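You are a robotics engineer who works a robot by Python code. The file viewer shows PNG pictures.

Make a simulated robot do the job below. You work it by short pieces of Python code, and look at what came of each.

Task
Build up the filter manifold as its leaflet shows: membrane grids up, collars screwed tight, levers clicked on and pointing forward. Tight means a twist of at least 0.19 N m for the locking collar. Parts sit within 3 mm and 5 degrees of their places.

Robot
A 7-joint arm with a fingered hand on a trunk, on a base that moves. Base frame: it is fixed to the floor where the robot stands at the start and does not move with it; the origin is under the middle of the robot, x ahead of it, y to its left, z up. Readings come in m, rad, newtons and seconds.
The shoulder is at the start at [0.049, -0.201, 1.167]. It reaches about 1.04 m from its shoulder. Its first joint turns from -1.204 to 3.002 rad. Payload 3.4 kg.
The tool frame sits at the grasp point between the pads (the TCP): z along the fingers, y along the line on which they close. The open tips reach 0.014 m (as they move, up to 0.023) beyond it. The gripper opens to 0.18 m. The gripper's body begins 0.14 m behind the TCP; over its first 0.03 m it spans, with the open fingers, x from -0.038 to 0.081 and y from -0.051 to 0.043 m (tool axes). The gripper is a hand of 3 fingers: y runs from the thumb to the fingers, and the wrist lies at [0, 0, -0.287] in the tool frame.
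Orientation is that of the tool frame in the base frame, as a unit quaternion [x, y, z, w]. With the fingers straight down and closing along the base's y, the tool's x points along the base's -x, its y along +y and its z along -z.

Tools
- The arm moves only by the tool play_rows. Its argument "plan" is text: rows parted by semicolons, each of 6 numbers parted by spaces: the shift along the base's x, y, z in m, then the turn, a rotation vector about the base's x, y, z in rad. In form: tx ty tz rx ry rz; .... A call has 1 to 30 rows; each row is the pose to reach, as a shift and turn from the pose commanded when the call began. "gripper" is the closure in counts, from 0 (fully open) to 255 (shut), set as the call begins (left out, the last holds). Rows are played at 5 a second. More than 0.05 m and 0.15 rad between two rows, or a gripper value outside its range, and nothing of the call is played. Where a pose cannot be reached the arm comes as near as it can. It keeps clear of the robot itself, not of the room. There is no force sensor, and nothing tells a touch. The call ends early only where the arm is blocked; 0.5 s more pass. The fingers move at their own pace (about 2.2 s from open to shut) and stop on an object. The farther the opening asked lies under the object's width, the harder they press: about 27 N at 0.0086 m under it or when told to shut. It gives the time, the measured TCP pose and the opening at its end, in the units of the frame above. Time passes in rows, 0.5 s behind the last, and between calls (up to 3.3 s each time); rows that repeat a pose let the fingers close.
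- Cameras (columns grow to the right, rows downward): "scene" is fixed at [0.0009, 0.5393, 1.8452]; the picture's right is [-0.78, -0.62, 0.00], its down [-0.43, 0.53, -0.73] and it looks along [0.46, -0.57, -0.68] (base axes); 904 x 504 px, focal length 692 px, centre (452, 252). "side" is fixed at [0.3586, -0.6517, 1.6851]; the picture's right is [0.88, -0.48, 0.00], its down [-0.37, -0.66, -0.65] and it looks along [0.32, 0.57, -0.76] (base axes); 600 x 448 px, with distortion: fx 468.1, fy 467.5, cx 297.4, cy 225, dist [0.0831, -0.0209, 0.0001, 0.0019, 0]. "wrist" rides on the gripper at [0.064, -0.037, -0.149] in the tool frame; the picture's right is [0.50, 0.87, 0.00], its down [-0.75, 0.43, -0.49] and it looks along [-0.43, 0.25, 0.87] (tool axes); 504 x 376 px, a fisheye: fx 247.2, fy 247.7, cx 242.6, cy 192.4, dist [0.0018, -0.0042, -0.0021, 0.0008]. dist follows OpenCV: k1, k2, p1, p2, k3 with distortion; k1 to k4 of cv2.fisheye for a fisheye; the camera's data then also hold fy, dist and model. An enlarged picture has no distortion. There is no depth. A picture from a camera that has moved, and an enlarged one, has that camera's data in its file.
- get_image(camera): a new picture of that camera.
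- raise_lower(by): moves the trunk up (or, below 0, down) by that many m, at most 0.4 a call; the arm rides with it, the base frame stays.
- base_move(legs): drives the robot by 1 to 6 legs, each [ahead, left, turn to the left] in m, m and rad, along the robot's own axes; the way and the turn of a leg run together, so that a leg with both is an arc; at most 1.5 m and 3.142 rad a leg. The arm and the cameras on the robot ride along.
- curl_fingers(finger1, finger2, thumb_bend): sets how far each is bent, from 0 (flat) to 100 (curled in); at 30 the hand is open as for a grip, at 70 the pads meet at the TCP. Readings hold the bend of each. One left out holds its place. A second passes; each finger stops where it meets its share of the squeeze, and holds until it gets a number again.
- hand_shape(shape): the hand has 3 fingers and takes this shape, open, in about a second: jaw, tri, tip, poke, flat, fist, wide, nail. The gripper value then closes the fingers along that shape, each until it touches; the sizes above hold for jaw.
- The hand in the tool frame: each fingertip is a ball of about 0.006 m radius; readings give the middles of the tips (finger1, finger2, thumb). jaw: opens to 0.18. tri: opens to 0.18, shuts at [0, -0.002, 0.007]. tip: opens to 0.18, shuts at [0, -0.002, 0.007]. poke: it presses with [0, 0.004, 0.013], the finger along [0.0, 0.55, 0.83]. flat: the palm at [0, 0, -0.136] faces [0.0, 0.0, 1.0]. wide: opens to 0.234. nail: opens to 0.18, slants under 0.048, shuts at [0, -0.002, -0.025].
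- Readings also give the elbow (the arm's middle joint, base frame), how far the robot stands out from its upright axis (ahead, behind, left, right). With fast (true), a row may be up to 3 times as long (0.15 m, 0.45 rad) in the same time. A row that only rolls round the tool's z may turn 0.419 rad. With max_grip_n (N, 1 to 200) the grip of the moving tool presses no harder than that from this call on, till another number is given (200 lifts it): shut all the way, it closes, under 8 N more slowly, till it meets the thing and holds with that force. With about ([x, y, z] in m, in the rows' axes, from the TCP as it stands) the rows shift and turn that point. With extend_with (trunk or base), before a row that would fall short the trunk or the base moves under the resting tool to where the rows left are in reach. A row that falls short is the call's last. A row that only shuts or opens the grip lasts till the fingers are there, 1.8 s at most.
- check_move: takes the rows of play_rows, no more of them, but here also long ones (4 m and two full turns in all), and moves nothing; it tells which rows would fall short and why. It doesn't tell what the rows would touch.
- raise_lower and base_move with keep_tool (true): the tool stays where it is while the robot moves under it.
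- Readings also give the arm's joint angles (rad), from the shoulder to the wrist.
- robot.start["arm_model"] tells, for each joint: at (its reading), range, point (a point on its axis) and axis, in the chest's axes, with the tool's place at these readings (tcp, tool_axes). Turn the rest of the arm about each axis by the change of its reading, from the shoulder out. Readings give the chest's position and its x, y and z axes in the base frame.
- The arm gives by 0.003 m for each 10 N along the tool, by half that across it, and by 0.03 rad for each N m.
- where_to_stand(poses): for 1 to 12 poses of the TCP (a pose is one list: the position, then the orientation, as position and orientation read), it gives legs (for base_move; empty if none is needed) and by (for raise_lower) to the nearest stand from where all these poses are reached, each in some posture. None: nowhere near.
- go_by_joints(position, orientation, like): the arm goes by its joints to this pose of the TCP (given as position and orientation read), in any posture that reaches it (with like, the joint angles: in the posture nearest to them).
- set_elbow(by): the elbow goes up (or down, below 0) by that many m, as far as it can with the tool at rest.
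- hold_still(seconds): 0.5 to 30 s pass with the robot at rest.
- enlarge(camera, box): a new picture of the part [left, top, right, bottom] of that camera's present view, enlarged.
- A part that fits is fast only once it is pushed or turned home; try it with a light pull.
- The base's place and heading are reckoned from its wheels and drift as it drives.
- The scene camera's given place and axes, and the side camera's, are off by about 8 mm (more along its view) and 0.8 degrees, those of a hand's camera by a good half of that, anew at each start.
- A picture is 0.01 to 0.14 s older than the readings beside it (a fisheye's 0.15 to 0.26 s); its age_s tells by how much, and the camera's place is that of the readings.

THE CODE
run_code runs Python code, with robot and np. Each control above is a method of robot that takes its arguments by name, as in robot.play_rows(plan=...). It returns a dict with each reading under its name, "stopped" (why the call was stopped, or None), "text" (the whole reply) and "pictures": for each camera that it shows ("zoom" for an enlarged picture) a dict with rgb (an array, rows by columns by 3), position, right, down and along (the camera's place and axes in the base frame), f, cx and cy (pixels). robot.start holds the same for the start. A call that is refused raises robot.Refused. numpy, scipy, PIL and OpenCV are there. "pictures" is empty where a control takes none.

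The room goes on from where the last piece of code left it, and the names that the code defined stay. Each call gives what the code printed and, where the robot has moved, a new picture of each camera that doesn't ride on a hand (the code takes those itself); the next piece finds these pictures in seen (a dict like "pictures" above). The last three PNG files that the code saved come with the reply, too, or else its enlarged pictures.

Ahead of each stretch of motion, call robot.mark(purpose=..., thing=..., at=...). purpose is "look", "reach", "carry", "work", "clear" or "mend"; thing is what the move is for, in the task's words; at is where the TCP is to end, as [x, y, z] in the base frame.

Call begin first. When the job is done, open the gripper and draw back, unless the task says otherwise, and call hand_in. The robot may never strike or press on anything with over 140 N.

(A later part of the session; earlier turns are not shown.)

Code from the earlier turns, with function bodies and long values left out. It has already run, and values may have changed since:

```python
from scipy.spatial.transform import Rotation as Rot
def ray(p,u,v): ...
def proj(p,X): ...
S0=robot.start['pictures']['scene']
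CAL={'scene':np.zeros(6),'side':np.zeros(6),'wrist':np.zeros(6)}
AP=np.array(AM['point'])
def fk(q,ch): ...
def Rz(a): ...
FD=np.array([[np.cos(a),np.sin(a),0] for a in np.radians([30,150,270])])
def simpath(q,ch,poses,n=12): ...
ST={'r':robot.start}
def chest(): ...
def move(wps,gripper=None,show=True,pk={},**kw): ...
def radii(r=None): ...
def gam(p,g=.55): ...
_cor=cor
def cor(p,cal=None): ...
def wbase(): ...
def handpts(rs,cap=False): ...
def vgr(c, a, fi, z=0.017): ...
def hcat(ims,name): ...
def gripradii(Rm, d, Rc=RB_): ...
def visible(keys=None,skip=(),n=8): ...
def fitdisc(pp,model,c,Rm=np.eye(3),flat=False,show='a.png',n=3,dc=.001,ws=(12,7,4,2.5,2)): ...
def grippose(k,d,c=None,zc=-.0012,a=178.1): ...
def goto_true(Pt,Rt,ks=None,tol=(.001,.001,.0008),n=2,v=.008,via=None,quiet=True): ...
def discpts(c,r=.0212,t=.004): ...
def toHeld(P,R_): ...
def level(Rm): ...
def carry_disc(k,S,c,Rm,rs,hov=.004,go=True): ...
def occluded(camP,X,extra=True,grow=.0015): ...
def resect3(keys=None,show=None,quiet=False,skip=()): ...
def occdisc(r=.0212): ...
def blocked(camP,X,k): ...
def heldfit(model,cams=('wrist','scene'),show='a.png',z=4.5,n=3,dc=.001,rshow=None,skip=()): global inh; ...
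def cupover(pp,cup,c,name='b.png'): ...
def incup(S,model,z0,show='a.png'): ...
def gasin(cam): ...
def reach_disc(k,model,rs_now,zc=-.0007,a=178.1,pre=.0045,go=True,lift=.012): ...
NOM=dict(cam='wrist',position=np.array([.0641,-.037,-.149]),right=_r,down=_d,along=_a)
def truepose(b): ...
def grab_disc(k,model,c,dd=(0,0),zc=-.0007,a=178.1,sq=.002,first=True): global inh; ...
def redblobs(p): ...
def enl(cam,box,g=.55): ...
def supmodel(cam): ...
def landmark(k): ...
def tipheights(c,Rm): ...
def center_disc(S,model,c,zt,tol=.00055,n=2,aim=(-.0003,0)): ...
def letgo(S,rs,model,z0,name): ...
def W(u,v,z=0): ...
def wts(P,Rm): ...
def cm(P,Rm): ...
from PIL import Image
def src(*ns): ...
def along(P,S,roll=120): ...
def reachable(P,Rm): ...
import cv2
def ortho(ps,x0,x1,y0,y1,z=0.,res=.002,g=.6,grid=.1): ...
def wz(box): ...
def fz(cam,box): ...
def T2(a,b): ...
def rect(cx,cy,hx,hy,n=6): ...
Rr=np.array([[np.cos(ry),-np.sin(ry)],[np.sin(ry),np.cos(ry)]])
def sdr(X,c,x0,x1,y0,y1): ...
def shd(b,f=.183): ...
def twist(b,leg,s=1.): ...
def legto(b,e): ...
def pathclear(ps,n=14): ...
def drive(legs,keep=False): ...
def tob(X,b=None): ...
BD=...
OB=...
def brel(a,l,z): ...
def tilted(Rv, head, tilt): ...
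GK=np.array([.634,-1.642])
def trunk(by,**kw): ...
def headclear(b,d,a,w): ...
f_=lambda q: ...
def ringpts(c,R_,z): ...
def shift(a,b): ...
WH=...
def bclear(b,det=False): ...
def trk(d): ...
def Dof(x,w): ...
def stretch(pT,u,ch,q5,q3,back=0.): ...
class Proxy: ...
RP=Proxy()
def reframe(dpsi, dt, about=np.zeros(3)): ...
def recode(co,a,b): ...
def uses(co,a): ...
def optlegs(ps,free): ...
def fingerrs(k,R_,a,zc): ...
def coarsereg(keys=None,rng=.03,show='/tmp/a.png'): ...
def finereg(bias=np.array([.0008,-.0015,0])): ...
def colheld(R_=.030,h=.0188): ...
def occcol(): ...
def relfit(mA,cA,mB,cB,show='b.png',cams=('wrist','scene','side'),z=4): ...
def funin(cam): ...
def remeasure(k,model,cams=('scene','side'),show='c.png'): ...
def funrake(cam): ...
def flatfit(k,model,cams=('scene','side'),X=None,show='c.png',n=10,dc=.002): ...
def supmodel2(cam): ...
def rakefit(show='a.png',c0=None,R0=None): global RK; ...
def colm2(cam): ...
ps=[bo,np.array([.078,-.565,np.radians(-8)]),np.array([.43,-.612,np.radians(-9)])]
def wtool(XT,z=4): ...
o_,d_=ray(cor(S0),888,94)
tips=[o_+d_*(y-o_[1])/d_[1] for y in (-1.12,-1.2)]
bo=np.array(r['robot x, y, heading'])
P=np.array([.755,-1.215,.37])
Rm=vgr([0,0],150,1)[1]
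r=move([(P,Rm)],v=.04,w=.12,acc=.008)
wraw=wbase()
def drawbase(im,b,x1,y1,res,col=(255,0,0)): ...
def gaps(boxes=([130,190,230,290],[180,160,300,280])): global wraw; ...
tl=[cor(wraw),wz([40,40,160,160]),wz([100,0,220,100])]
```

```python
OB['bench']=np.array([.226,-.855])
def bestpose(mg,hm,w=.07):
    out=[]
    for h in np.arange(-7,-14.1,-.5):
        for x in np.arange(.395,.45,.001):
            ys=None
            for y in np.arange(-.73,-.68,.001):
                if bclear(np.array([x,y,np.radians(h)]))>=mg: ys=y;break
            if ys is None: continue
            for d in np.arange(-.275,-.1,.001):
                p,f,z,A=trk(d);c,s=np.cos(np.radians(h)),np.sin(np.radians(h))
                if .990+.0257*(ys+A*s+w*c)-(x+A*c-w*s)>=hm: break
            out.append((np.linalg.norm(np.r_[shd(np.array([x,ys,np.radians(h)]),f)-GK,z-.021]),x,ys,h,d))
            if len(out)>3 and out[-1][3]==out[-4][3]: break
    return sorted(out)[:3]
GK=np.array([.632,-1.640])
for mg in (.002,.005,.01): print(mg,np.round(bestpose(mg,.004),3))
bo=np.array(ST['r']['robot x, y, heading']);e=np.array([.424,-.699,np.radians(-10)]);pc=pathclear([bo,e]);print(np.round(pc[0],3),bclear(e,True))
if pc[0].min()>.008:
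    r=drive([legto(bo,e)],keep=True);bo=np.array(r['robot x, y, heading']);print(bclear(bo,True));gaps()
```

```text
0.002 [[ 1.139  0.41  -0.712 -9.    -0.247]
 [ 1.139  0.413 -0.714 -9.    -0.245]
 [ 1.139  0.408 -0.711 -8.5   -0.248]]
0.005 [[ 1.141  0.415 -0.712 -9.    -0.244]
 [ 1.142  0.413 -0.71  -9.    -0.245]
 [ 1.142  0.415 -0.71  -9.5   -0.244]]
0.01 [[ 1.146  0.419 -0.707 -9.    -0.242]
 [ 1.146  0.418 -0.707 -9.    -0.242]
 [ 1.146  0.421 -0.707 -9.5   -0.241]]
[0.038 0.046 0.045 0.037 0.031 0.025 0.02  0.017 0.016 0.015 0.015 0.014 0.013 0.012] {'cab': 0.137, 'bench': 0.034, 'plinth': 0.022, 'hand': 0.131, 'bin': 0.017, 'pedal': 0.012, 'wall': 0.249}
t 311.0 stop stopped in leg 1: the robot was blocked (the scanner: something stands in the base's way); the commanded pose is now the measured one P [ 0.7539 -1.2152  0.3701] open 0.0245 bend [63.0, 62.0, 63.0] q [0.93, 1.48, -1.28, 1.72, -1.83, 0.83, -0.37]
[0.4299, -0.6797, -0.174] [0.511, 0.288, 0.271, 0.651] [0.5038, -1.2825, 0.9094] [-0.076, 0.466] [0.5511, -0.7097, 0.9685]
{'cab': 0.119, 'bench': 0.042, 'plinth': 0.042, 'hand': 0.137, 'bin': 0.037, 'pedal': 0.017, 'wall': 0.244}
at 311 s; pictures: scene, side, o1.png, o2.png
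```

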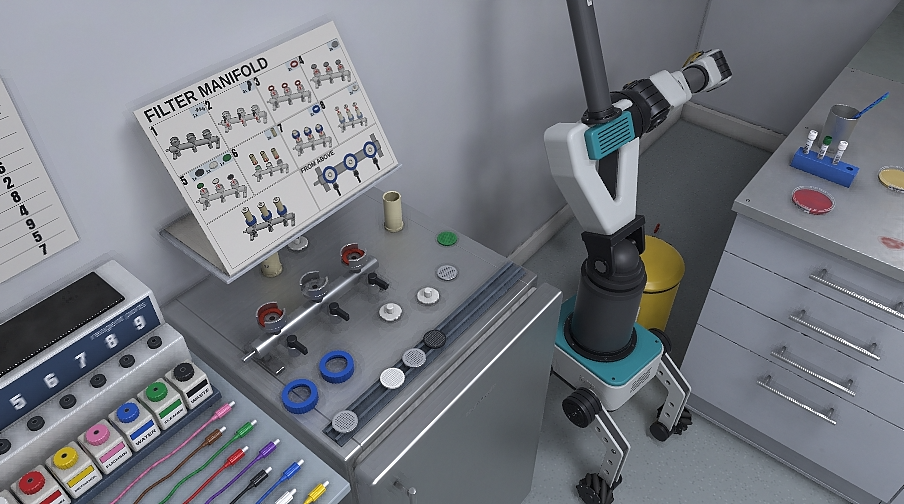

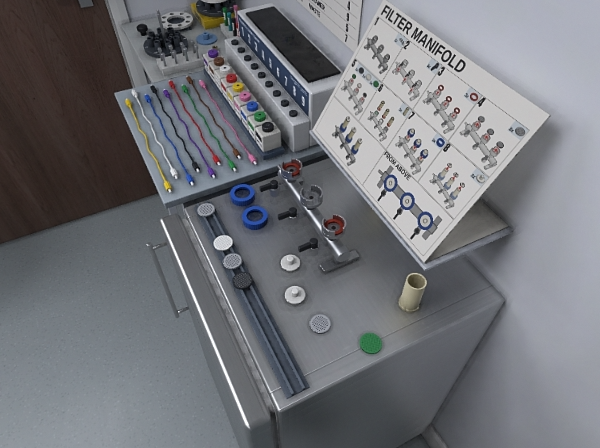

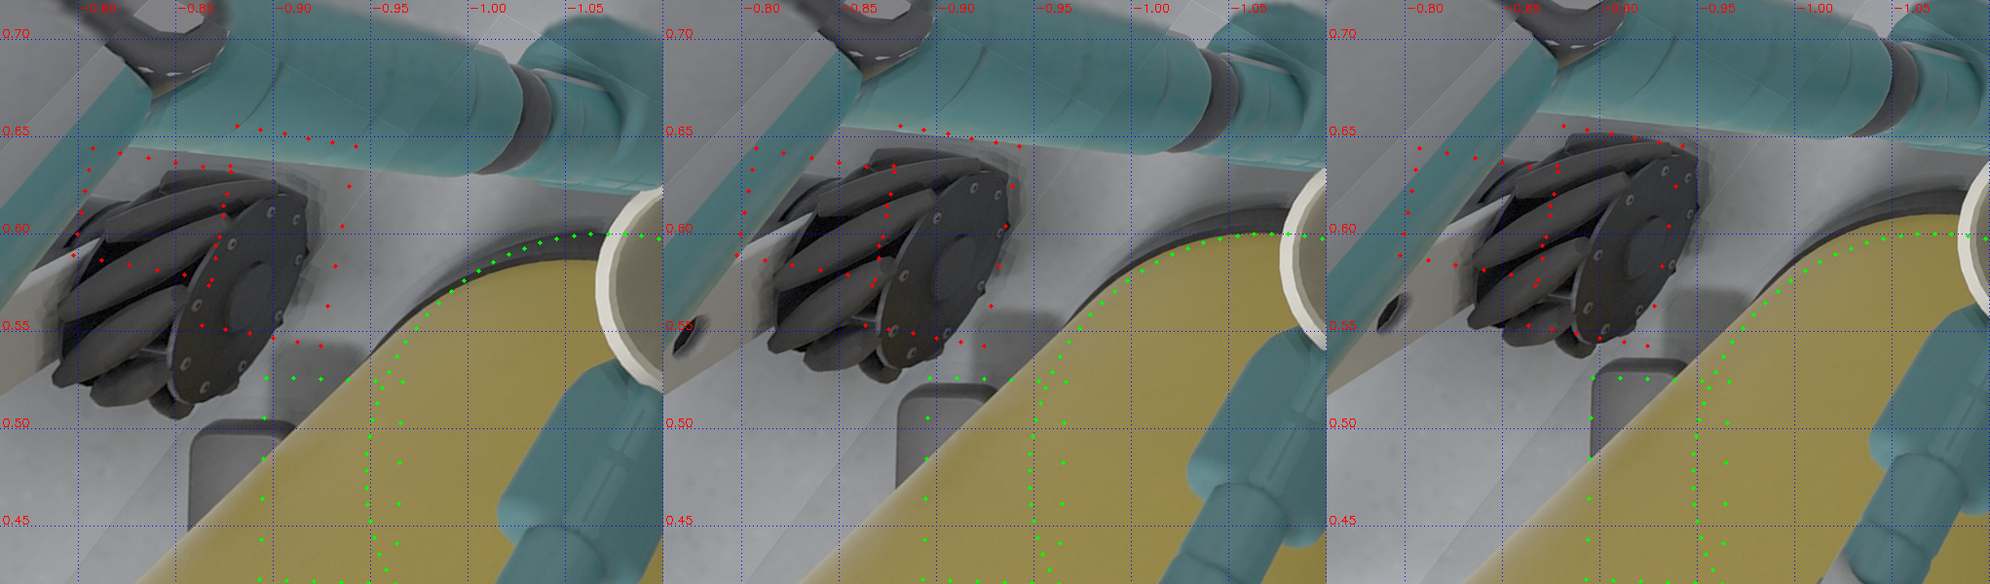

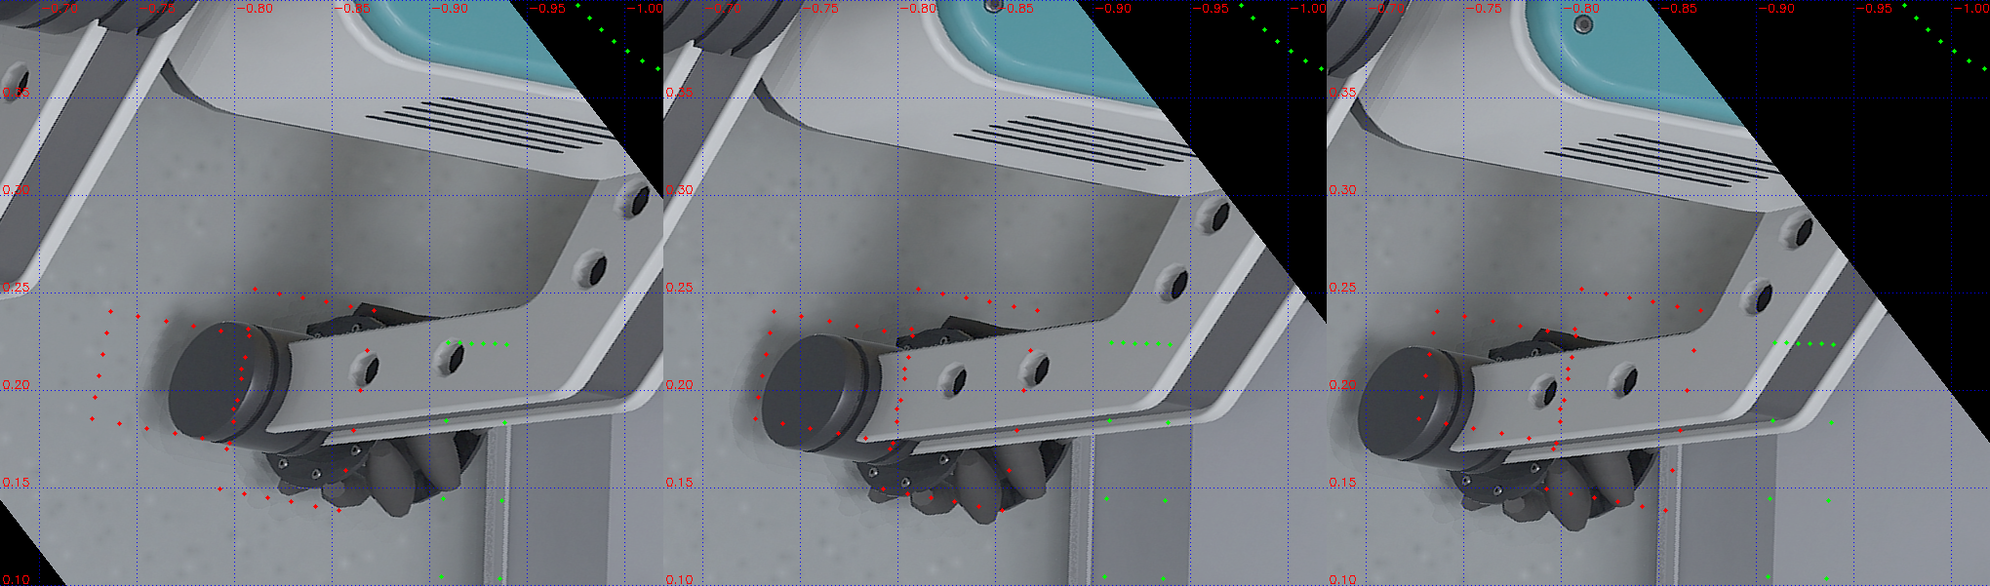

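```python
print(ST['r']['text'])
p=wz([140,200,215,275]);p2=fz('scene',[640,380,720,450])
hcat([cv2.resize(gam(p,.5),None,fx=1.6,fy=1.6,interpolation=cv2.INTER_CUBIC),gam(p2,.5)],'/tmp/a.png')
```

```text
t: 311.0
position: [0.7545, -1.2166, 0.3701]
orientation: [0.868, -0.496, -0.001, 0.001]
opening: 0.0245
shape: fingers
bend: [63.0, 62.0, 63.0]
fingertips: [[0.0194, 0.0121, 0.0072], [-0.0209, 0.0112, 0.008], [0.0, -0.0217, 0.007]]
joint angles: [0.934, 1.478, -1.285, 1.717, -1.826, 0.829, -0.374]
elbow: [0.5049, -1.2856, 0.9094]
trunk travel left (down, up): [-0.076, 0.466]
robot x, y, heading: [0.4268, -0.6833, -0.167]
stands out: [0.511, 0.288, 0.271, 0.651]
chest position: [0.5482, -0.7125, 0.9685]
chest axes: [[0.8981, -0.1485, -0.414], [0.166, 0.9861, 0.0064], [0.4073, -0.0744, 0.9103]]
stopped in leg 1: the robot was blocked (the scanner: something stands in the base's way); the commanded pose is now the measured one
at 311 s; pictures: a.png
```

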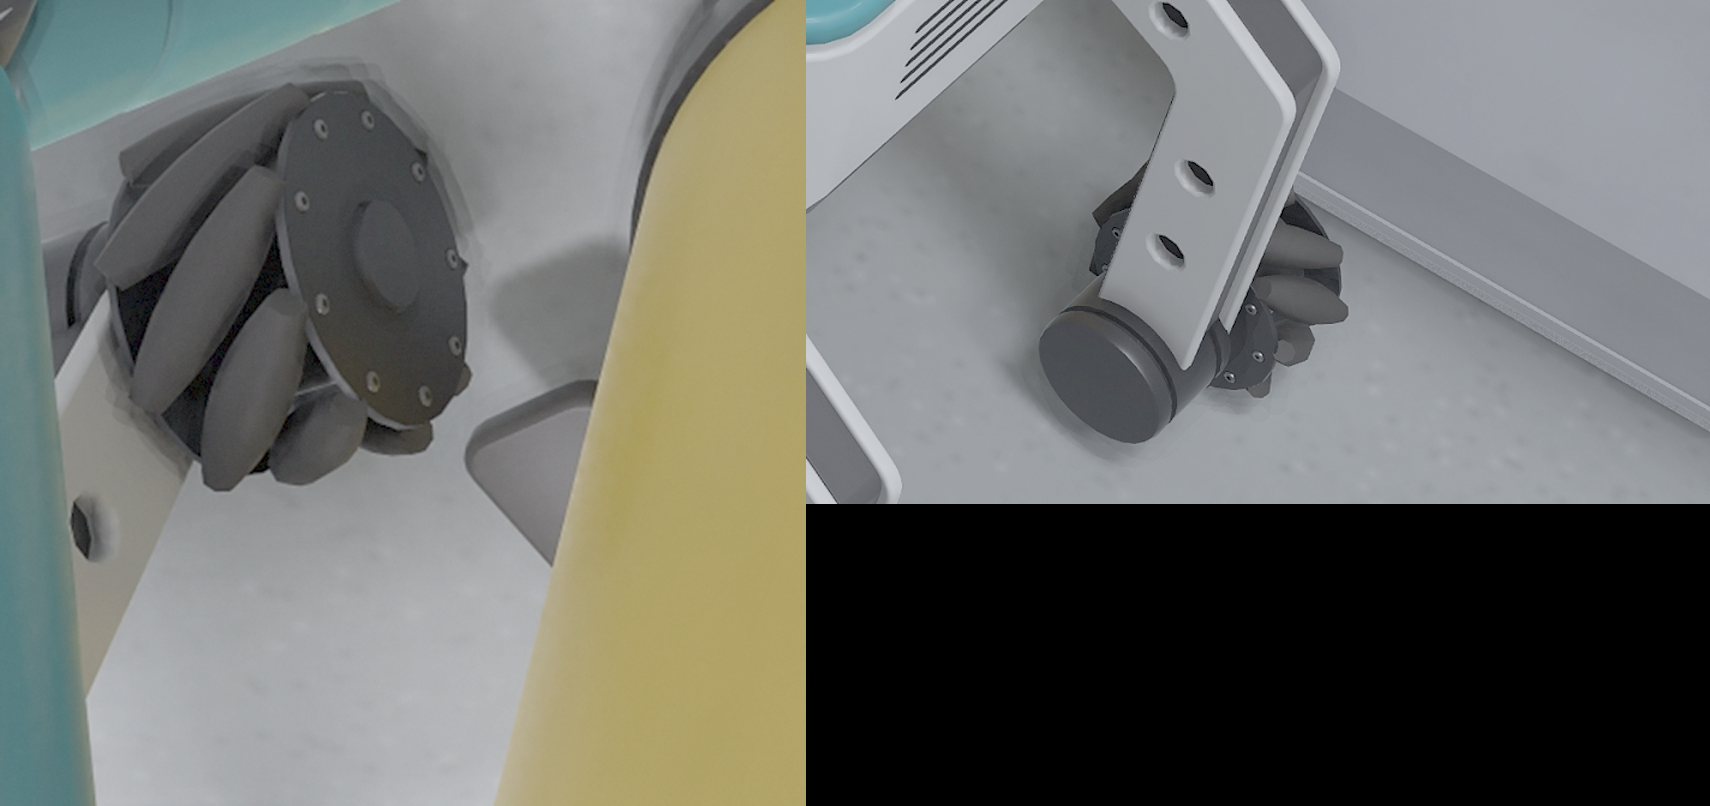

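```python
WC=np.array([[sx*.205,sy*.188] for sx in(1,-1) for sy in(1,-1)])
MT=np.concatenate([rect(sx*.205,sy*.125,.028,.036) for sx in(1,-1) for sy in(1,-1)])
def bclear(b,det=False):
    c,s=np.cos(b[2]),np.sin(b[2]);Rb=np.array([[c,-s],[s,c]]);Wc=WC@Rb.T+b[:2];Mt=MT@Rb.T+b[:2];Bp=BD@Rb.T+b[:2];Al=np.r_[Mt,Bp]
    m=lambda f,X:min(f(X).min(),f(Wc).min()-.051)
    d=dict(cab=m(lambda X:sdr(X,OB['cab'],0,.6,0,.6),Al),
      bench=sdr(Bp,OB['bench'],-1.5,0,-2,0).min(),
      plinth=m(lambda X:sdr(X,OB['bench'],-1.5,0,-.5,-.055),Mt),
      hand=sdr(Bp,OB['hand'],-.22,0,-.05,0).min(),
      binw=np.linalg.norm(Wc-OB['bin'],axis=1).min()-.175,
      bin=(np.linalg.norm(Al-OB['bin'],axis=1)-.124).min(),
      pedal=m(lambda X:sdr(X,OB['pedal'],-.052,.052,-.07,0),Mt),
      wall=m(lambda X:OB['wall']+.0257*X[:,1]-X[:,0],Mt))
    return {k:round(float(v),3) for k,v in d.items()} if det else min(d.values())
print(bclear(bo,True));print(bclear(e,True))
def bestpose(mg,hm,w=.07,hs=np.arange(-7,-22.1,-1)):
    out=[]
    for h in hs:
        o=[]
        for x in np.arange(.40,.54,.002):
            ys=None
            for y in np.arange(-.76,-.66,.001):
                if bclear(np.array([x,y,np.radians(h)]))>=mg: ys=y;break
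            if ys is None: continue
            for d in np.arange(-.275,-.1,.001):
                p,f,z,A=trk(d);c,s=np.cos(np.radians(h)),np.sin(np.radians(h))
                if .990+.0257*(ys+A*s+w*c)-(x+A*c-w*s)>=hm: break
            o.append((np.linalg.norm(np.r_[shd(np.array([x,ys,np.radians(h)]),f)-GK,z-.021]),x,ys,h,d))
        out.append(min(o))
    return sorted(out)[:3]
for mg in (.003,.01,.02): print(mg,np.round(bestpose(mg,.003,hs=np.arange(-8,-19,-2)),3))
```

```text
{'cab': 0.113, 'bench': 0.042, 'plinth': 0.029, 'hand': 0.137, 'binw': 0.036, 'bin': 0.06, 'pedal': 0.022, 'wall': 0.249}
{'cab': 0.133, 'bench': 0.034, 'plinth': 0.009, 'hand': 0.131, 'binw': 0.017, 'bin': 0.04, 'pedal': 0.017, 'wall': 0.254}
0.003 [[  1.143   0.41   -0.704 -10.     -0.247]
 [  1.145   0.428  -0.708 -12.     -0.238]
 [  1.147   0.404  -0.696  -8.     -0.251]]
0.01 [[  1.15    0.418  -0.698 -10.     -0.243]
 [  1.151   0.428  -0.699 -12.     -0.238]
 [  1.154   0.46   -0.715 -14.     -0.22 ]]
0.02 [[  1.158   0.44   -0.696 -12.     -0.231]
 [  1.161   0.428  -0.688 -10.     -0.237]
 [  1.161   0.464  -0.705 -14.     -0.218]]
at 311 s; pictures: none, as the robot has not moved
```

```python
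e=np.array([.424,-.697,np.radians(-11.2)]);print(bclear(e,True),np.round(pathclear([bo,e])[0],3))
r=drive([legto(bo,e)]);bo=np.array(r['robot x, y, heading']);print(bclear(bo,True));gaps()
```

```text
{'cab': 0.135, 'bench': 0.032, 'plinth': 0.016, 'hand': 0.128, 'binw': 0.013, 'bin': 0.04, 'pedal': 0.012, 'wall': 0.251} [0.022 0.022 0.021 0.02  0.019 0.019 0.018 0.017 0.016 0.015 0.015 0.014 0.013 0.012]
t 312.9 stop stopped in leg 1: the robot was blocked (the scanner: something stands in the base's way); the commanded pose is now the measured one P [ 0.7539 -1.2152  0.3701] open 0.0245 bend [63.0, 62.0, 63.0] q [0.93, 1.48, -1.28, 1.72, -1.83, 0.83, -0.37]
[0.4299, -0.6798, -0.174] [0.511, 0.288, 0.271, 0.65] [0.5038, -1.2825, 0.9094] [-0.076, 0.466] [0.5511, -0.7097, 0.9685]
{'cab': 0.113, 'bench': 0.042, 'plinth': 0.029, 'hand': 0.137, 'binw': 0.036, 'bin': 0.06, 'pedal': 0.022, 'wall': 0.249}
at 313 s; pictures: scene, side, o1.png, o2.png
```

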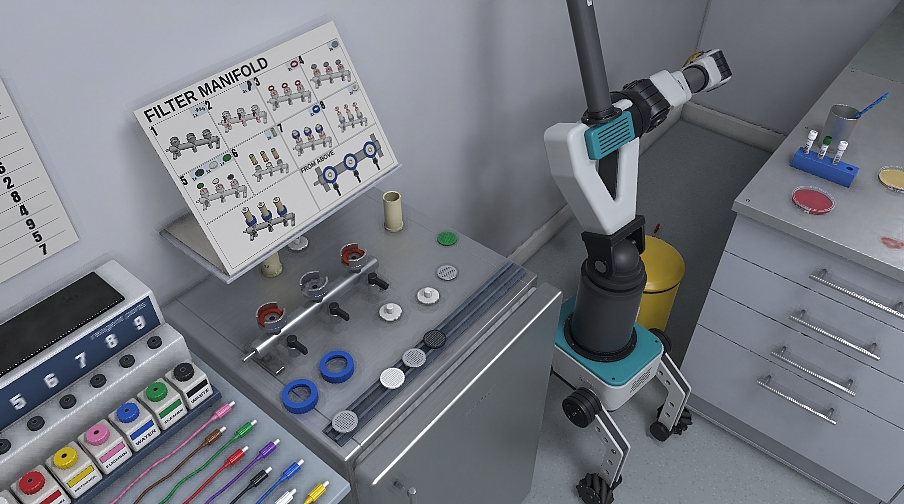

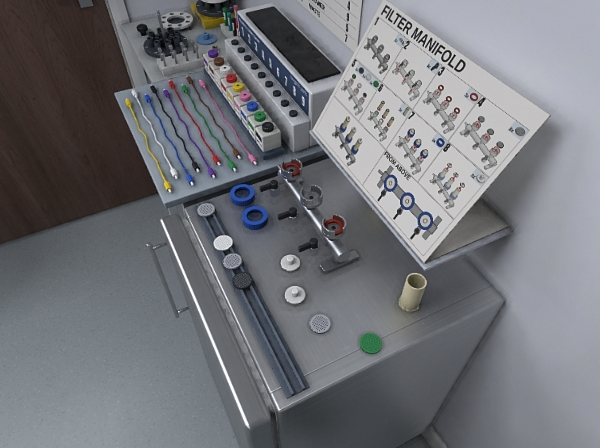

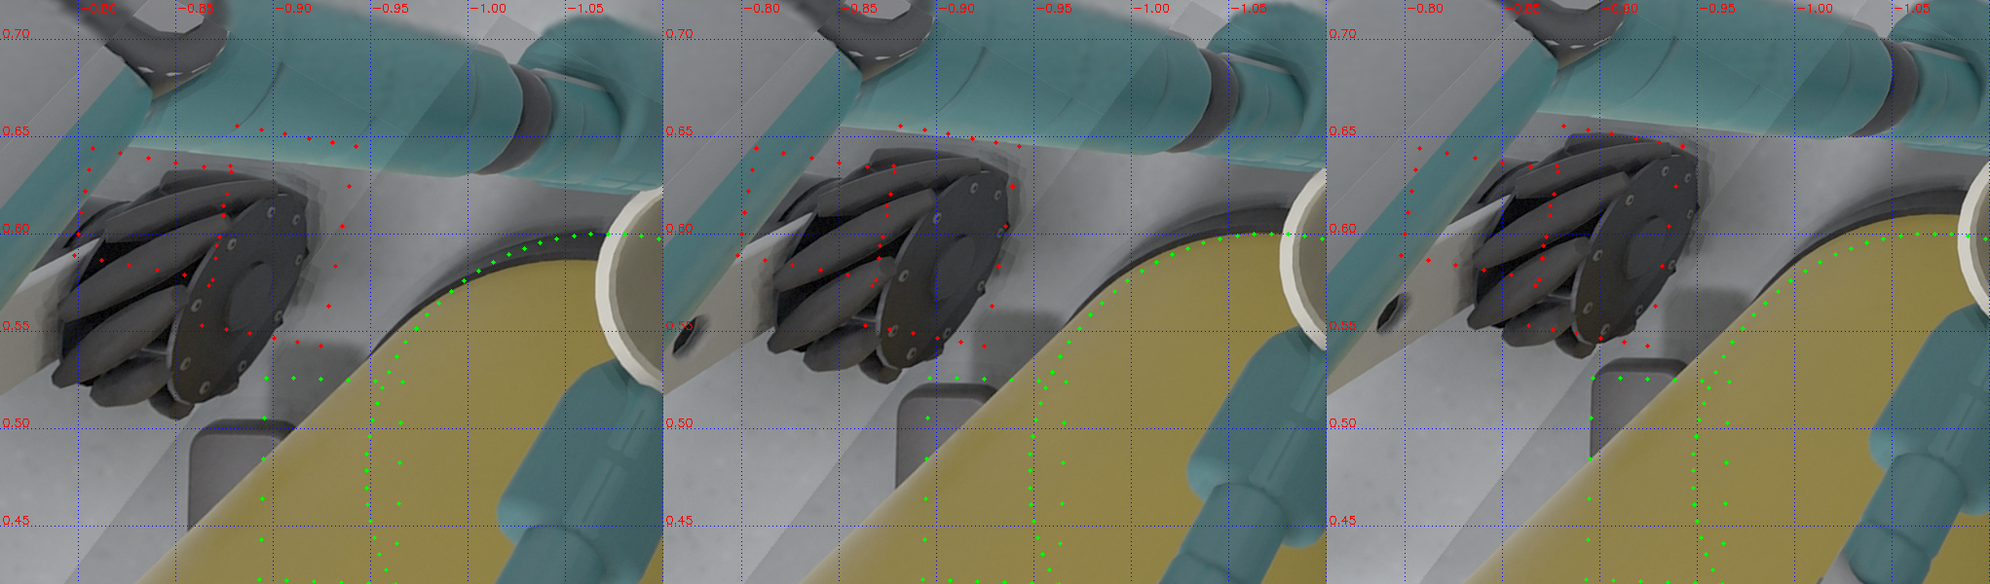

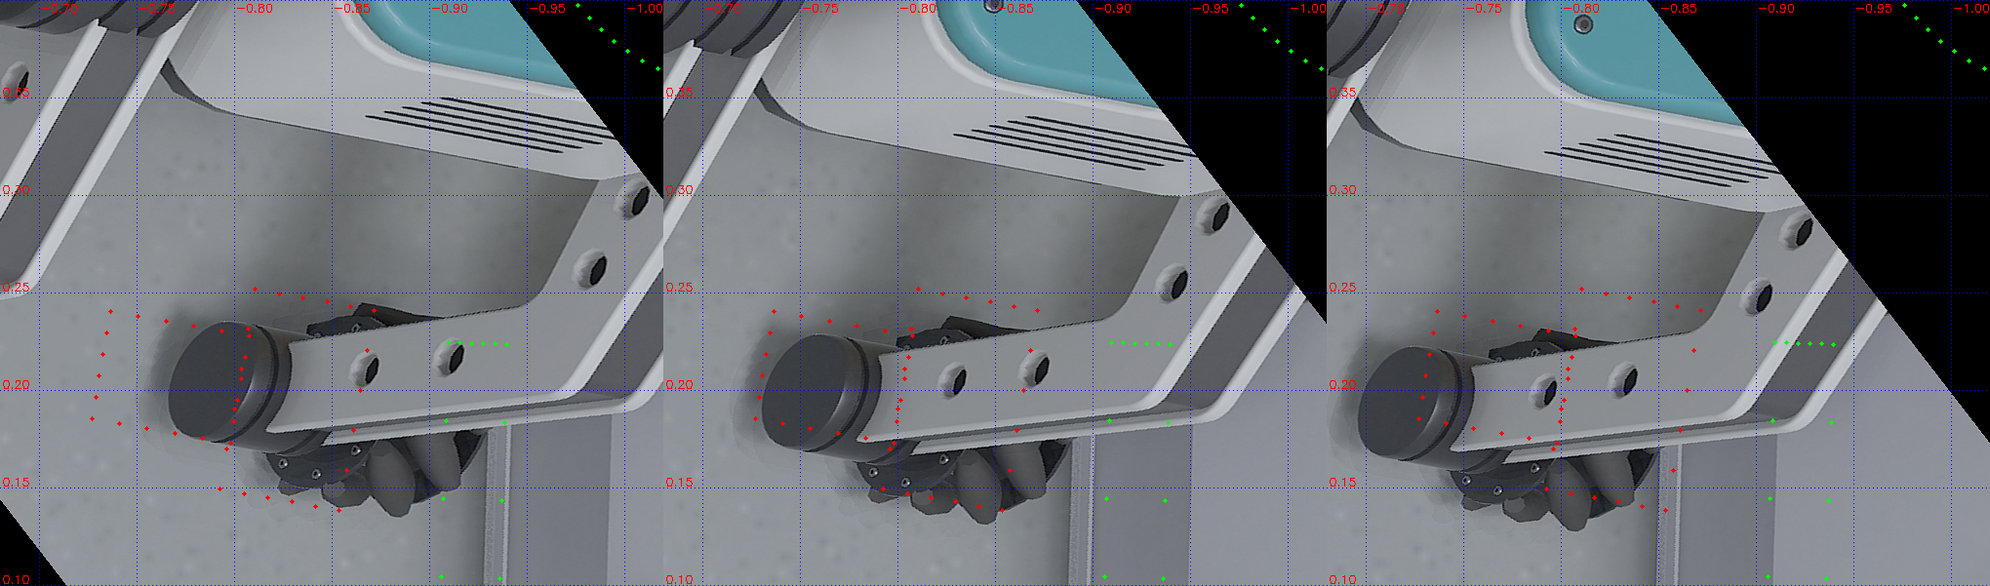

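```python
bo=np.array(ST['r']['robot x, y, heading'])
for d in (-.225,-.232,-.24,-.25,-.26,-.275): print(d,np.round(Dof([bo[0],bo[1],np.degrees(bo[2]),d],.07),4),np.round(trk(d),3))
print('now',np.round(trk(-.199),3),ST['r']['chest position'])
def chest_at(d):
    p,f,z,A=trk(d);Rb=Rz(np.degrees(bo[2]));c0,Rc0=chest();p0,f0,z0,_=trk(-.275-ST['r']['trunk travel left (down, up)'][0])
    Rc=Rb@Rot.from_rotvec([0,p-p0,0]).as_matrix()@Rb.T@Rc0;s0=c0+Rc0@AP[1];s1=s0+Rb@[f-f0,0,z-z0];return s1-Rc@AP[1],Rc
chs=chest_at(-.232);sh=chs[0]+chs[1]@AP[1];Gc=np.r_[GK,.0212]
u=Gc+[0,0,.02]-sh;print(sh,np.linalg.norm(u));u/=np.linalg.norm(u)
for ang in (290,330,10):
    pT=np.array([.03*np.cos(np.radians(ang)),.03*np.sin(np.radians(ang)),.0905])
    for q3 in (-1.9,-1.5,-1.1):
        q,L_=stretch(pT,u,chs,1.57,q3);P_,R_,J=fk(q,chs);print(ang,np.round(q,2),round(L_,4),'axis',R_[:,2].round(2),'rho',(R_@pT*1-R_[:,2]*.0905).round(3),'cam',(R_@-FD[1]).round(2))
```

```text
-0.225 [1.1765 0.0224 0.0265] [0.478 0.159 0.936 0.513]
-0.232 [1.1702 0.0224 0.014 ] [0.493 0.164 0.928 0.526]
-0.24 [ 1.163   0.0224 -0.0003] [0.511 0.168 0.92  0.54 ]
-0.25 [ 1.154   0.0224 -0.0183] [0.534 0.174 0.91  0.559]
-0.26 [ 1.145   0.0224 -0.0363] [0.557 0.18  0.899 0.577]
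-0.275 [ 1.1317  0.0224 -0.0634] [0.593 0.189 0.884 0.604]
now [0.422 0.144 0.963 0.467] [0.5511, -0.7097, 0.9685]
[ 0.5532 -0.9076  0.927 ] 1.1521001613581738
290 [ 0.76  0.74 -1.9   0.22  1.57 -0.08  3.  ] 1.1276 axis [-0.02 -0.53 -0.85] rho [ 0.03  -0.004  0.002] cam [ 0.65 -0.65  0.39]
290 [ 0.71  0.75 -1.5   0.26  1.57 -0.   -1.92] 1.1302 axis [ 0.12 -0.5  -0.86] rho [-0.01  -0.025  0.013] cam [-0.85 -0.5   0.17]
290 [ 0.67  0.74 -1.1   0.26  1.57 -0.   -1.92] 1.1302 axis [ 0.18 -0.52 -0.83] rho [-0.019 -0.021  0.009] cam [-0.97 -0.24 -0.06]
330 [ 0.76  0.74 -1.9   0.26  1.57  0.   -2.61] 1.1302 axis [ 0.06 -0.49 -0.87] rho [ 0.001 -0.026  0.015] cam [ 0.04 -0.87  0.5 ]
330 [ 0.71  0.75 -1.5   0.25  1.57 -0.05  3.  ] 1.1296 axis [ 0.08 -0.49 -0.87] rho [ 0.01  -0.024  0.015] cam [ 0.34 -0.81  0.49]
330 [ 0.67  0.74 -1.09  0.26  1.57  0.   -2.61] 1.1302 axis [ 0.18 -0.52 -0.83] rho [-0.019 -0.021  0.009] cam [-0.64 -0.71  0.3 ]
10 [ 0.76  0.74 -1.91  0.26  1.57 -0.01  2.89] 1.1302 axis [ 0.05 -0.49 -0.87] rho [ 0.004 -0.026  0.015] cam [ 0.74 -0.57  0.37]
10 [ 0.71  0.75 -1.5   0.26  1.57 -0.01  2.89] 1.1302 axis [ 0.12 -0.5  -0.86] rho [-0.007 -0.026  0.014] cam [ 0.44 -0.75  0.49]
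10 [ 0.67  0.74 -1.04  0.25  1.57  0.02 -3.  ] 1.13 axis [ 0.2  -0.54 -0.82] rho [-0.026 -0.015  0.003] cam [-0.36 -0.82  0.45]
at 313 s; pictures: none, as the robot has not moved
```

```python
ch=chest();q0=np.array(ST['r']['joint angles'])
HP=np.array([ch[0]+ch[1]@[x,y,z] for x,y,z in ((.08,0,.65),(.08,.08,.65),(.08,-.08,.65),(.05,0,.74),(.05,0,.57))]);print(HP.round(2))
wb0=RP.get_image(camera='wrist')['pictures']['wrist'];wb0['cam']='wrist'
for k in('position','right','down','along'): wb0[k]=np.array(NOM[k])
wt=_cor(wb0,CAL);rgb=wb0['rgb'].astype(int)
Hh=handpts(radii()[0],cap=True);mk=np.array([n not in('cam','palm','wrist') for n in Hh[2]]);free=(rgb.sum(2)>12).astype(np.uint8)
for X,rr in list(zip(Hh[0][mk],Hh[1][mk]))+[(np.array([0,0,z]),.02) for z in np.arange(0,.07,.01)]+[(np.array([0,0,.08]),.031)]:
    u_,v_=proj(wt,X)[0];cv2.circle(free,(int(u_),int(v_)),int(247*rr/np.linalg.norm(X-wt['position'])*1.25)+2,0,-1)
free=cv2.erode(free,np.ones((7,7),np.uint8))
def sees(P,Rm):
    uv=proj(wt,(HP-P)@Rm).round().astype(int)
    return all(4<u<500 and 4<v<372 and free[v,u] for u,v in uv)
rng=np.random.default_rng(0);cand=[]
for i in range(60000):
    P=np.array([rng.uniform(.5,.82),rng.uniform(-1.55,-1.05),rng.uniform(.42,1.1)]);Rm=tilted(vgr([0,0],rng.uniform(20,200),1)[1],rng.uniform(180,360),rng.uniform(30,85))
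    Wp=P-Rm[:,2]*.287;E=P+Rm[:,2]*.09
    if Wp[0]>.84 or Wp[0]<.36 or E[0]>.88 or not .42<np.linalg.norm(Wp-sh)<.70 or E[1]>-1.06 or E[2]<.42: continue
    if sees(P,Rm): cand.append((max(np.linalg.norm(P-ST['cP'])/.04,np.linalg.norm(Rot.from_matrix(Rm@ST['cR'].T).as_rotvec())/.12),P,Rm))
cand.sort(key=lambda c:c[0]);print(len(cand))
for n,P,Rm in cand[:10]:
    print(round(n,1),P.round(2),Rm[:,2].round(2),proj(wt,(HP[0]-P)@Rm).round(),end='');simpath(q0,ch,[('',P,Rm)],n=8)
```

```text
[[ 0.89 -0.77  1.53]
 [ 0.9  -0.69  1.53]
 [ 0.87 -0.85  1.53]
 [ 0.9  -0.77  1.62]
 [ 0.83 -0.76  1.47]]
984
9.8 [ 0.74 -1.34  0.65] [ 0.37  0.8  -0.47] [[ 26. 329.]]    [ 1.    1.62 -1.5   0.92 -0.1   1.73 -1.38] 0.001 [ 0.48 -1.29  0.95]
10.0 [ 0.71 -1.34  0.74] [-0.02  0.83 -0.56] [[ 49. 356.]]    [-0.18  1.89 -0.55  0.82 -0.14  2.01 -1.32] 0.007 [ 0.55 -1.28  1.03]
10.2 [ 0.76 -1.18  0.65] [-0.14  0.92 -0.36] [[ 33. 342.]]    [ 1.01  1.46 -1.2   1.16 -0.55  1.88 -0.99] 0.0 [ 0.52 -1.29  0.91]
10.3 [ 0.59 -1.19  0.75] [ 0.24  0.83 -0.51] [[ 46. 355.]]    [ 1.16  2.2  -1.7   1.69 -0.29  1.57 -1.1 ] 0.0 [ 0.34 -1.2   1.11]
10.6 [ 0.61 -1.32  0.64] [ 0.18  0.88 -0.44] [[ 60. 340.]]    [ 0.88  1.66 -1.67  0.87 -0.14  1.92 -1.38] 0.0 [ 0.46 -1.28  0.96]
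10.6 [ 0.73 -1.28  0.79] [ 0.02  0.84 -0.54] [[ 48. 352.]]    [ 1.1   1.72 -1.08  1.09 -0.57  2.   -0.84] 0.0 [ 0.46 -1.28  0.99]
10.7 [ 0.62 -1.32  0.61] [ 0.31  0.86 -0.41] [[ 44. 321.]]    [ 0.86  1.62 -1.79  0.86  0.06  1.88 -1.56] 0.001 [ 0.47 -1.28  0.95]
10.7 [ 0.76 -1.26  0.66] [ 0.44  0.81 -0.39] [[ 34. 324.]]    [ 1.06  1.77 -1.63  1.35  0.03  1.49 -1.41] 0.001 [ 0.44 -1.28  1.  ]
10.7 [ 0.67 -1.3   0.66] [ 0.58  0.7  -0.42] [[ 21. 313.]]    [ 1.28  1.93 -1.99  1.37  0.1   1.48 -1.6 ] 0.001 [ 0.38 -1.25  1.02]
10.7 [ 0.67 -1.31  0.78] [-0.35  0.86 -0.38] [[ 58. 341.]]    [-0.42  2.29 -0.91  1.12  0.02  2.01 -1.68] 0.318 [ 0.67 -1.24  1.1 ]
at 313 s; pictures: none, as the robot has not moved
```

```python
n,P,Rm=cand[7];P=P.copy()
RP.mark(purpose='look',thing='mast top near the wall',at=P)
r=move([(P,Rm)],v=.035,w=.11,acc=.008);print(r['elbow'],r['stands out'],r['trunk travel left (down, up)'],radii());rakefit()
wraw=wbase();i=cv2.resize(gam(wraw,.7),None,fx=2,fy=2,interpolation=cv2.INTER_CUBIC)
for u_,v_ in proj(cor(wraw),HP): cv2.circle(i,(int(2*u_),int(2*v_)),2,(255,0,0),-1)
Image.fromarray(i).save('/tmp/b.png')
```

```text
t 316.7 stop None P [ 0.7575 -1.2579  0.6577] open 0.0241 bend [63.0, 62.0, 63.0] q [0.93, 1.78, -1.53, 1.38, 0.06, 1.48, -1.43] | err mm [ 1.4 -1.7 -1.5] deg [ 0.34  0.03 -0.08]
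[0.441, -1.2792, 1.0065] [0.474, 0.289, 0.271, 0.817] [-0.076, 0.466] (array([0.0229, 0.0237, 0.0217]), array([0.0072, 0.008 , 0.007 ]))
t 316.7 top [-1.6  1.1  2.7] axis [2.8 0.4] tips below rim [5.6 4.4 4.2] (81, 0.91)
at 317 s; pictures: scene, side, a.png, b.png
```

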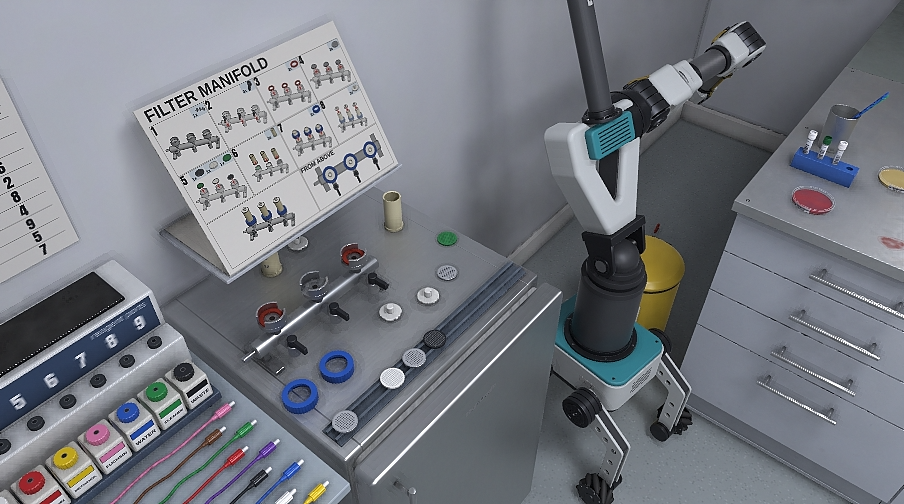

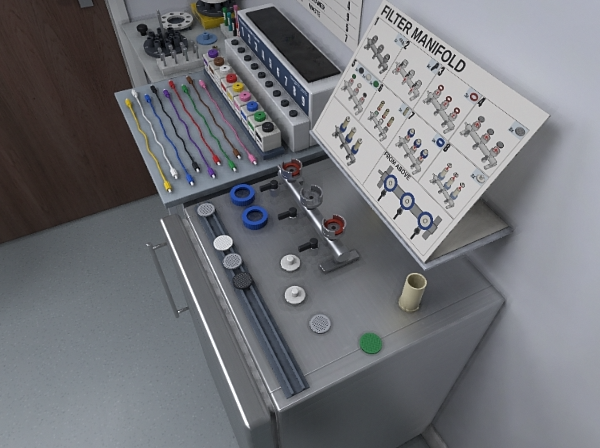

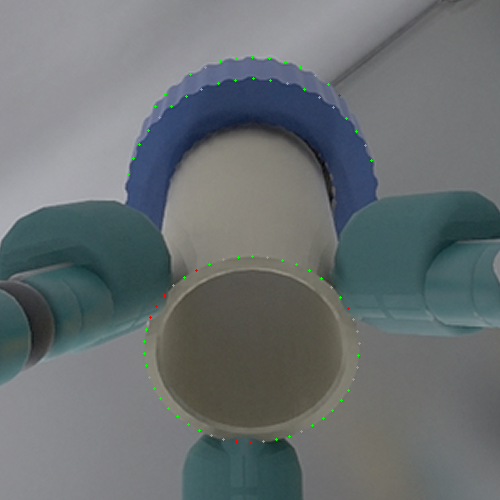

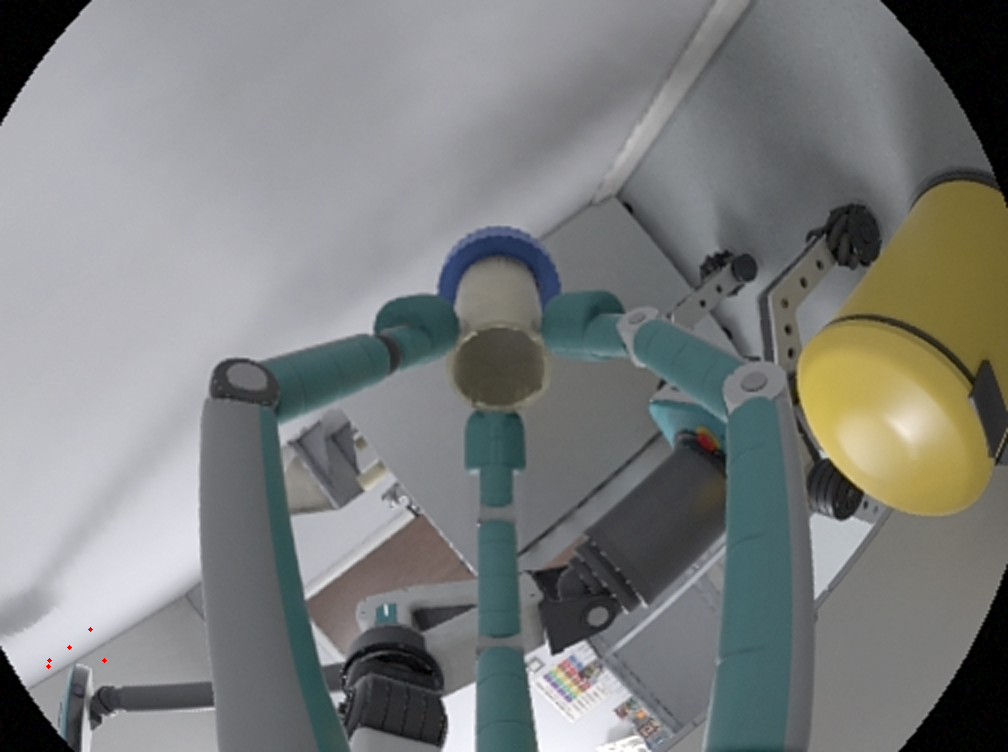

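```python
def repin(p,dirv,up,f,W_=900,H_=700):
    z=np.array(dirv)/np.linalg.norm(dirv);x=np.cross(z,up);x/=np.linalg.norm(x);y=np.cross(z,x)
    uu,vv=np.meshgrid(np.arange(W_)-W_/2,np.arange(H_)-H_/2);D=(uu[...,None]*x+vv[...,None]*y)/f+z
    uv=proj(p,p['position']+D.reshape(-1,3)).reshape(H_,W_,2).astype(np.float32)
    return dict(rgb=cv2.remap(p['rgb'],uv[...,0],uv[...,1],cv2.INTER_CUBIC),position=p['position'],right=x,down=y,along=z,f=f,cx=W_/2,cy=H_/2)
pz=wz([15,316,75,376]);print(pz['f'],pz['cx'],pz['cy'])
ch=chest();hc=ch[0]+ch[1]@[-.02,0,.62]
v1=repin(pz,hc-pz['position'],[0,0,1],3500);v2=repin(cor(wraw),hc-[.1,0,.25]-pz['position'],[0,0,1],900)
ims=[]
for v in (v1,v2):
    i=gam(v,.7)
    for z in np.arange(.1,.7,.05):
        for x,col in ((-.04,(255,0,0)),(0,(0,0,255))):
            u_,v_=proj(v,ch[0]+ch[1]@[x,0,z])[0];cv2.circle(i,(int(u_),int(v_)),2,col,-1)
    ims.append(i)
hcat(ims,'/tmp/a.png')
```

```text
340.8 730.5 -226.9
at 317 s; pictures: a.png
```

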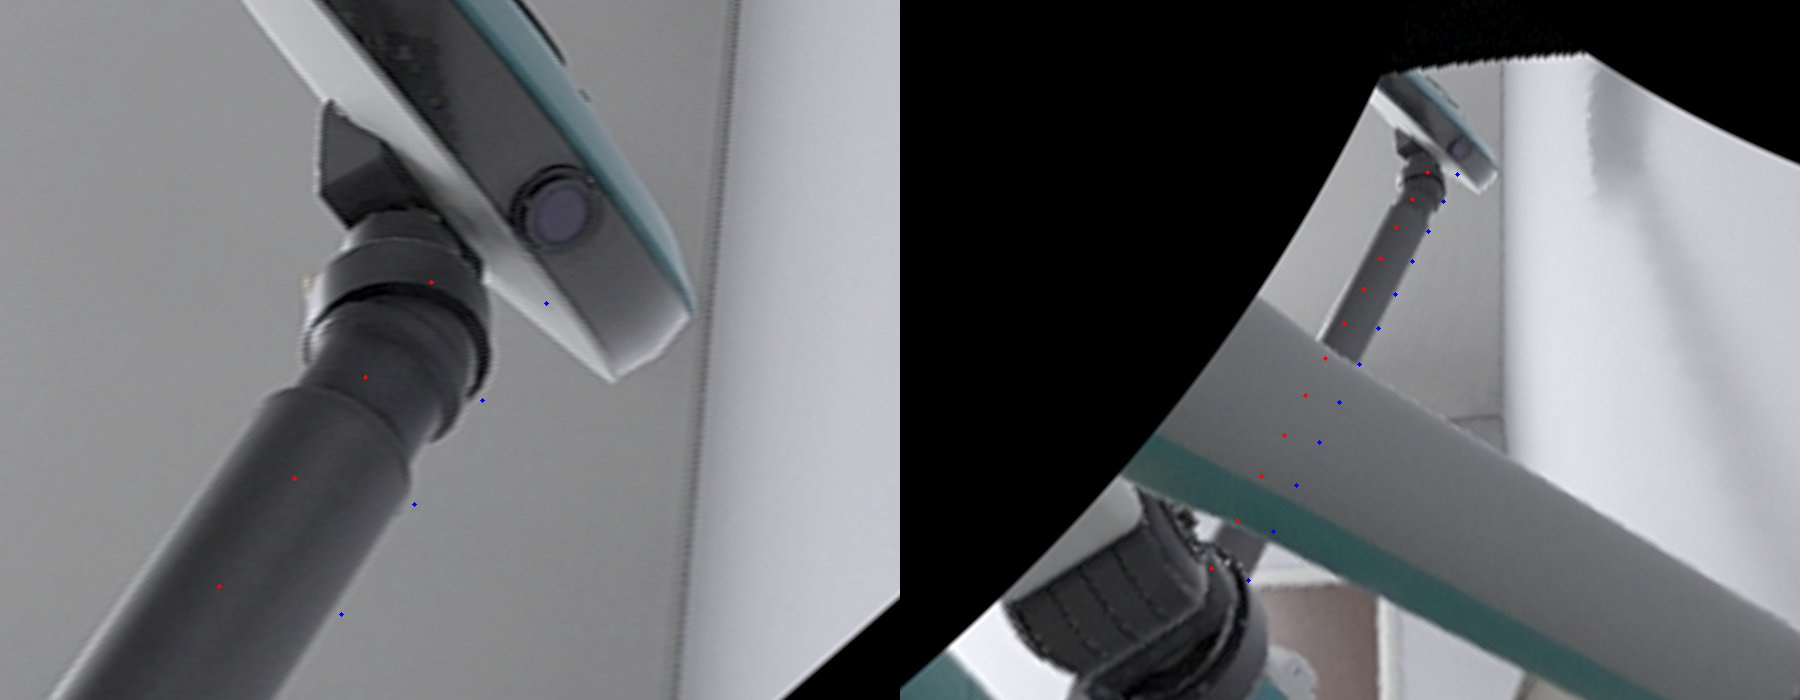

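```python
def toch(X): return (X-ch[0])@ch[1]
def hit(u_,v_,y):
    o,d=ray(v1,u_,v_);o=toch(o);d=d@ch[1];return o+d*(y-o[1])/d[1]
print('mast',hit(300,470,0).round(3),hit(165,650,0).round(3),'bracket',hit(385,155,-.02).round(3))
print('centre cluster',hit(415,55,0).round(3),'front top edge at y=0',hit(478,25,0).round(3),'front low edge',hit(345,70,0).round(3))
for y in (.06,.08,.1,.12,.14,.16,.18):
    X=hit(694,316,y);Xw=ch[0]+ch[1]@X;print(y,'corner',X.round(3),'world',Xw.round(3),'low corner',hit(614,380,y).round(3),'lens',hit(557,213,y).round(3),'gap',round(.990+.0257*Xw[1]-Xw[0],3))
```

```text
mast [-0.04   0.     0.554] [-0.043  0.     0.471] bracket [-0.071 -0.02   0.686]
centre cluster [-0.101  0.     0.768] front top edge at y=0 [-0.087  0.     0.791] front low edge [-0.121  0.     0.753]
0.06 corner [0.016 0.06  0.727] world [ 0.87  -0.709  1.626] low corner [0.002 0.06  0.687] lens [-0.053  0.06   0.769] gap 0.102
0.08 corner [0.005 0.08  0.75 ] world [ 0.873 -0.69   1.651] low corner [-0.009  0.08   0.709] lens [-0.066  0.08   0.793] gap 0.099
0.1 corner [-0.006  0.1    0.773] world [ 0.876 -0.67   1.677] low corner [-0.02   0.1    0.732] lens [-0.078  0.1    0.818] gap 0.097
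0.12 corner [-0.016  0.12   0.797] world [ 0.88  -0.65   1.703] low corner [-0.031  0.12   0.754] lens [-0.091  0.12   0.842] gap 0.094
0.14 corner [-0.027  0.14   0.82 ] world [ 0.883 -0.631  1.728] low corner [-0.042  0.14   0.776] lens [-0.103  0.14   0.866] gap 0.091
0.16 corner [-0.038  0.16   0.843] world [ 0.886 -0.611  1.754] low corner [-0.053  0.16   0.798] lens [-0.116  0.16   0.891] gap 0.088
0.18 corner [-0.048  0.18   0.866] world [ 0.89  -0.592  1.78 ] low corner [-0.064  0.18   0.82 ] lens [-0.128  0.18   0.915] gap 0.085
at 317 s; pictures: none, as the robot has not moved
```

```python
def headgap(b,d):
    p,f,z,A=trk(d);A=.31*np.sin(p)+.001+.79*np.sin(p)-.022*np.cos(p);c,s=np.cos(b[2]),np.sin(b[2])
    return .990+.0257*(b[1]+A*s+.12*c)-(b[0]+A*c-.12*s)
print(headgap(bo,-.199))
def Dst(b,hm=.006):
    for d in np.arange(-.275,-.1,.001):
        if headgap(b,d)>=hm: break
    p,f,z,A=trk(d);s=shd(b,f);return np.linalg.norm(np.r_[s-GK,z-.021]),d,s
print('here',Dst(bo))
for mg in (.02,.029):
  out=[]
  for h in list(range(0,-90,-3)):
    o=[]
    for x in np.arange(.28,.56,.006):
        ys=None
        for y in np.arange(-.78,-.58,.002):
            b=np.array([x,y,np.radians(h)])
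            if bclear(b)>=mg: ys=y;break
        if ys is None: continue
        D,d,s=Dst(b)
        if s[0]>.305: o.append((D,x,ys,h,d))
    if o: out.append(min(o))
  print(mg);print(np.round(sorted(out)[:7],3))
```

```text
0.09824715256846817
here (np.float64(1.1611498488661152), np.float64(-0.242), array([ 0.5622, -0.9061]))
0.02
[[  1.154   0.442  -0.696 -12.     -0.235]
 [  1.157   0.472  -0.706 -15.     -0.221]
 [  1.157   0.424  -0.684  -9.     -0.245]
 [  1.158   0.502  -0.722 -18.     -0.206]
 [  1.162   0.52   -0.724 -21.     -0.198]
 [  1.164   0.412  -0.672  -6.     -0.252]
 [  1.164   0.502  -0.734   0.     -0.215]]
0.029
[[  1.161   0.448  -0.688 -12.     -0.233]
 [  1.163   0.478  -0.7   -15.     -0.218]
 [  1.165   0.508  -0.714 -18.     -0.203]
 [  1.168   0.436  -0.674  -9.     -0.239]
 [  1.169   0.526  -0.716 -21.     -0.195]
 [  1.173   0.418  -0.662  -6.     -0.249]
 [  1.173   0.52   -0.726  -3.     -0.204]]
at 317 s; pictures: none, as the robot has not moved
```

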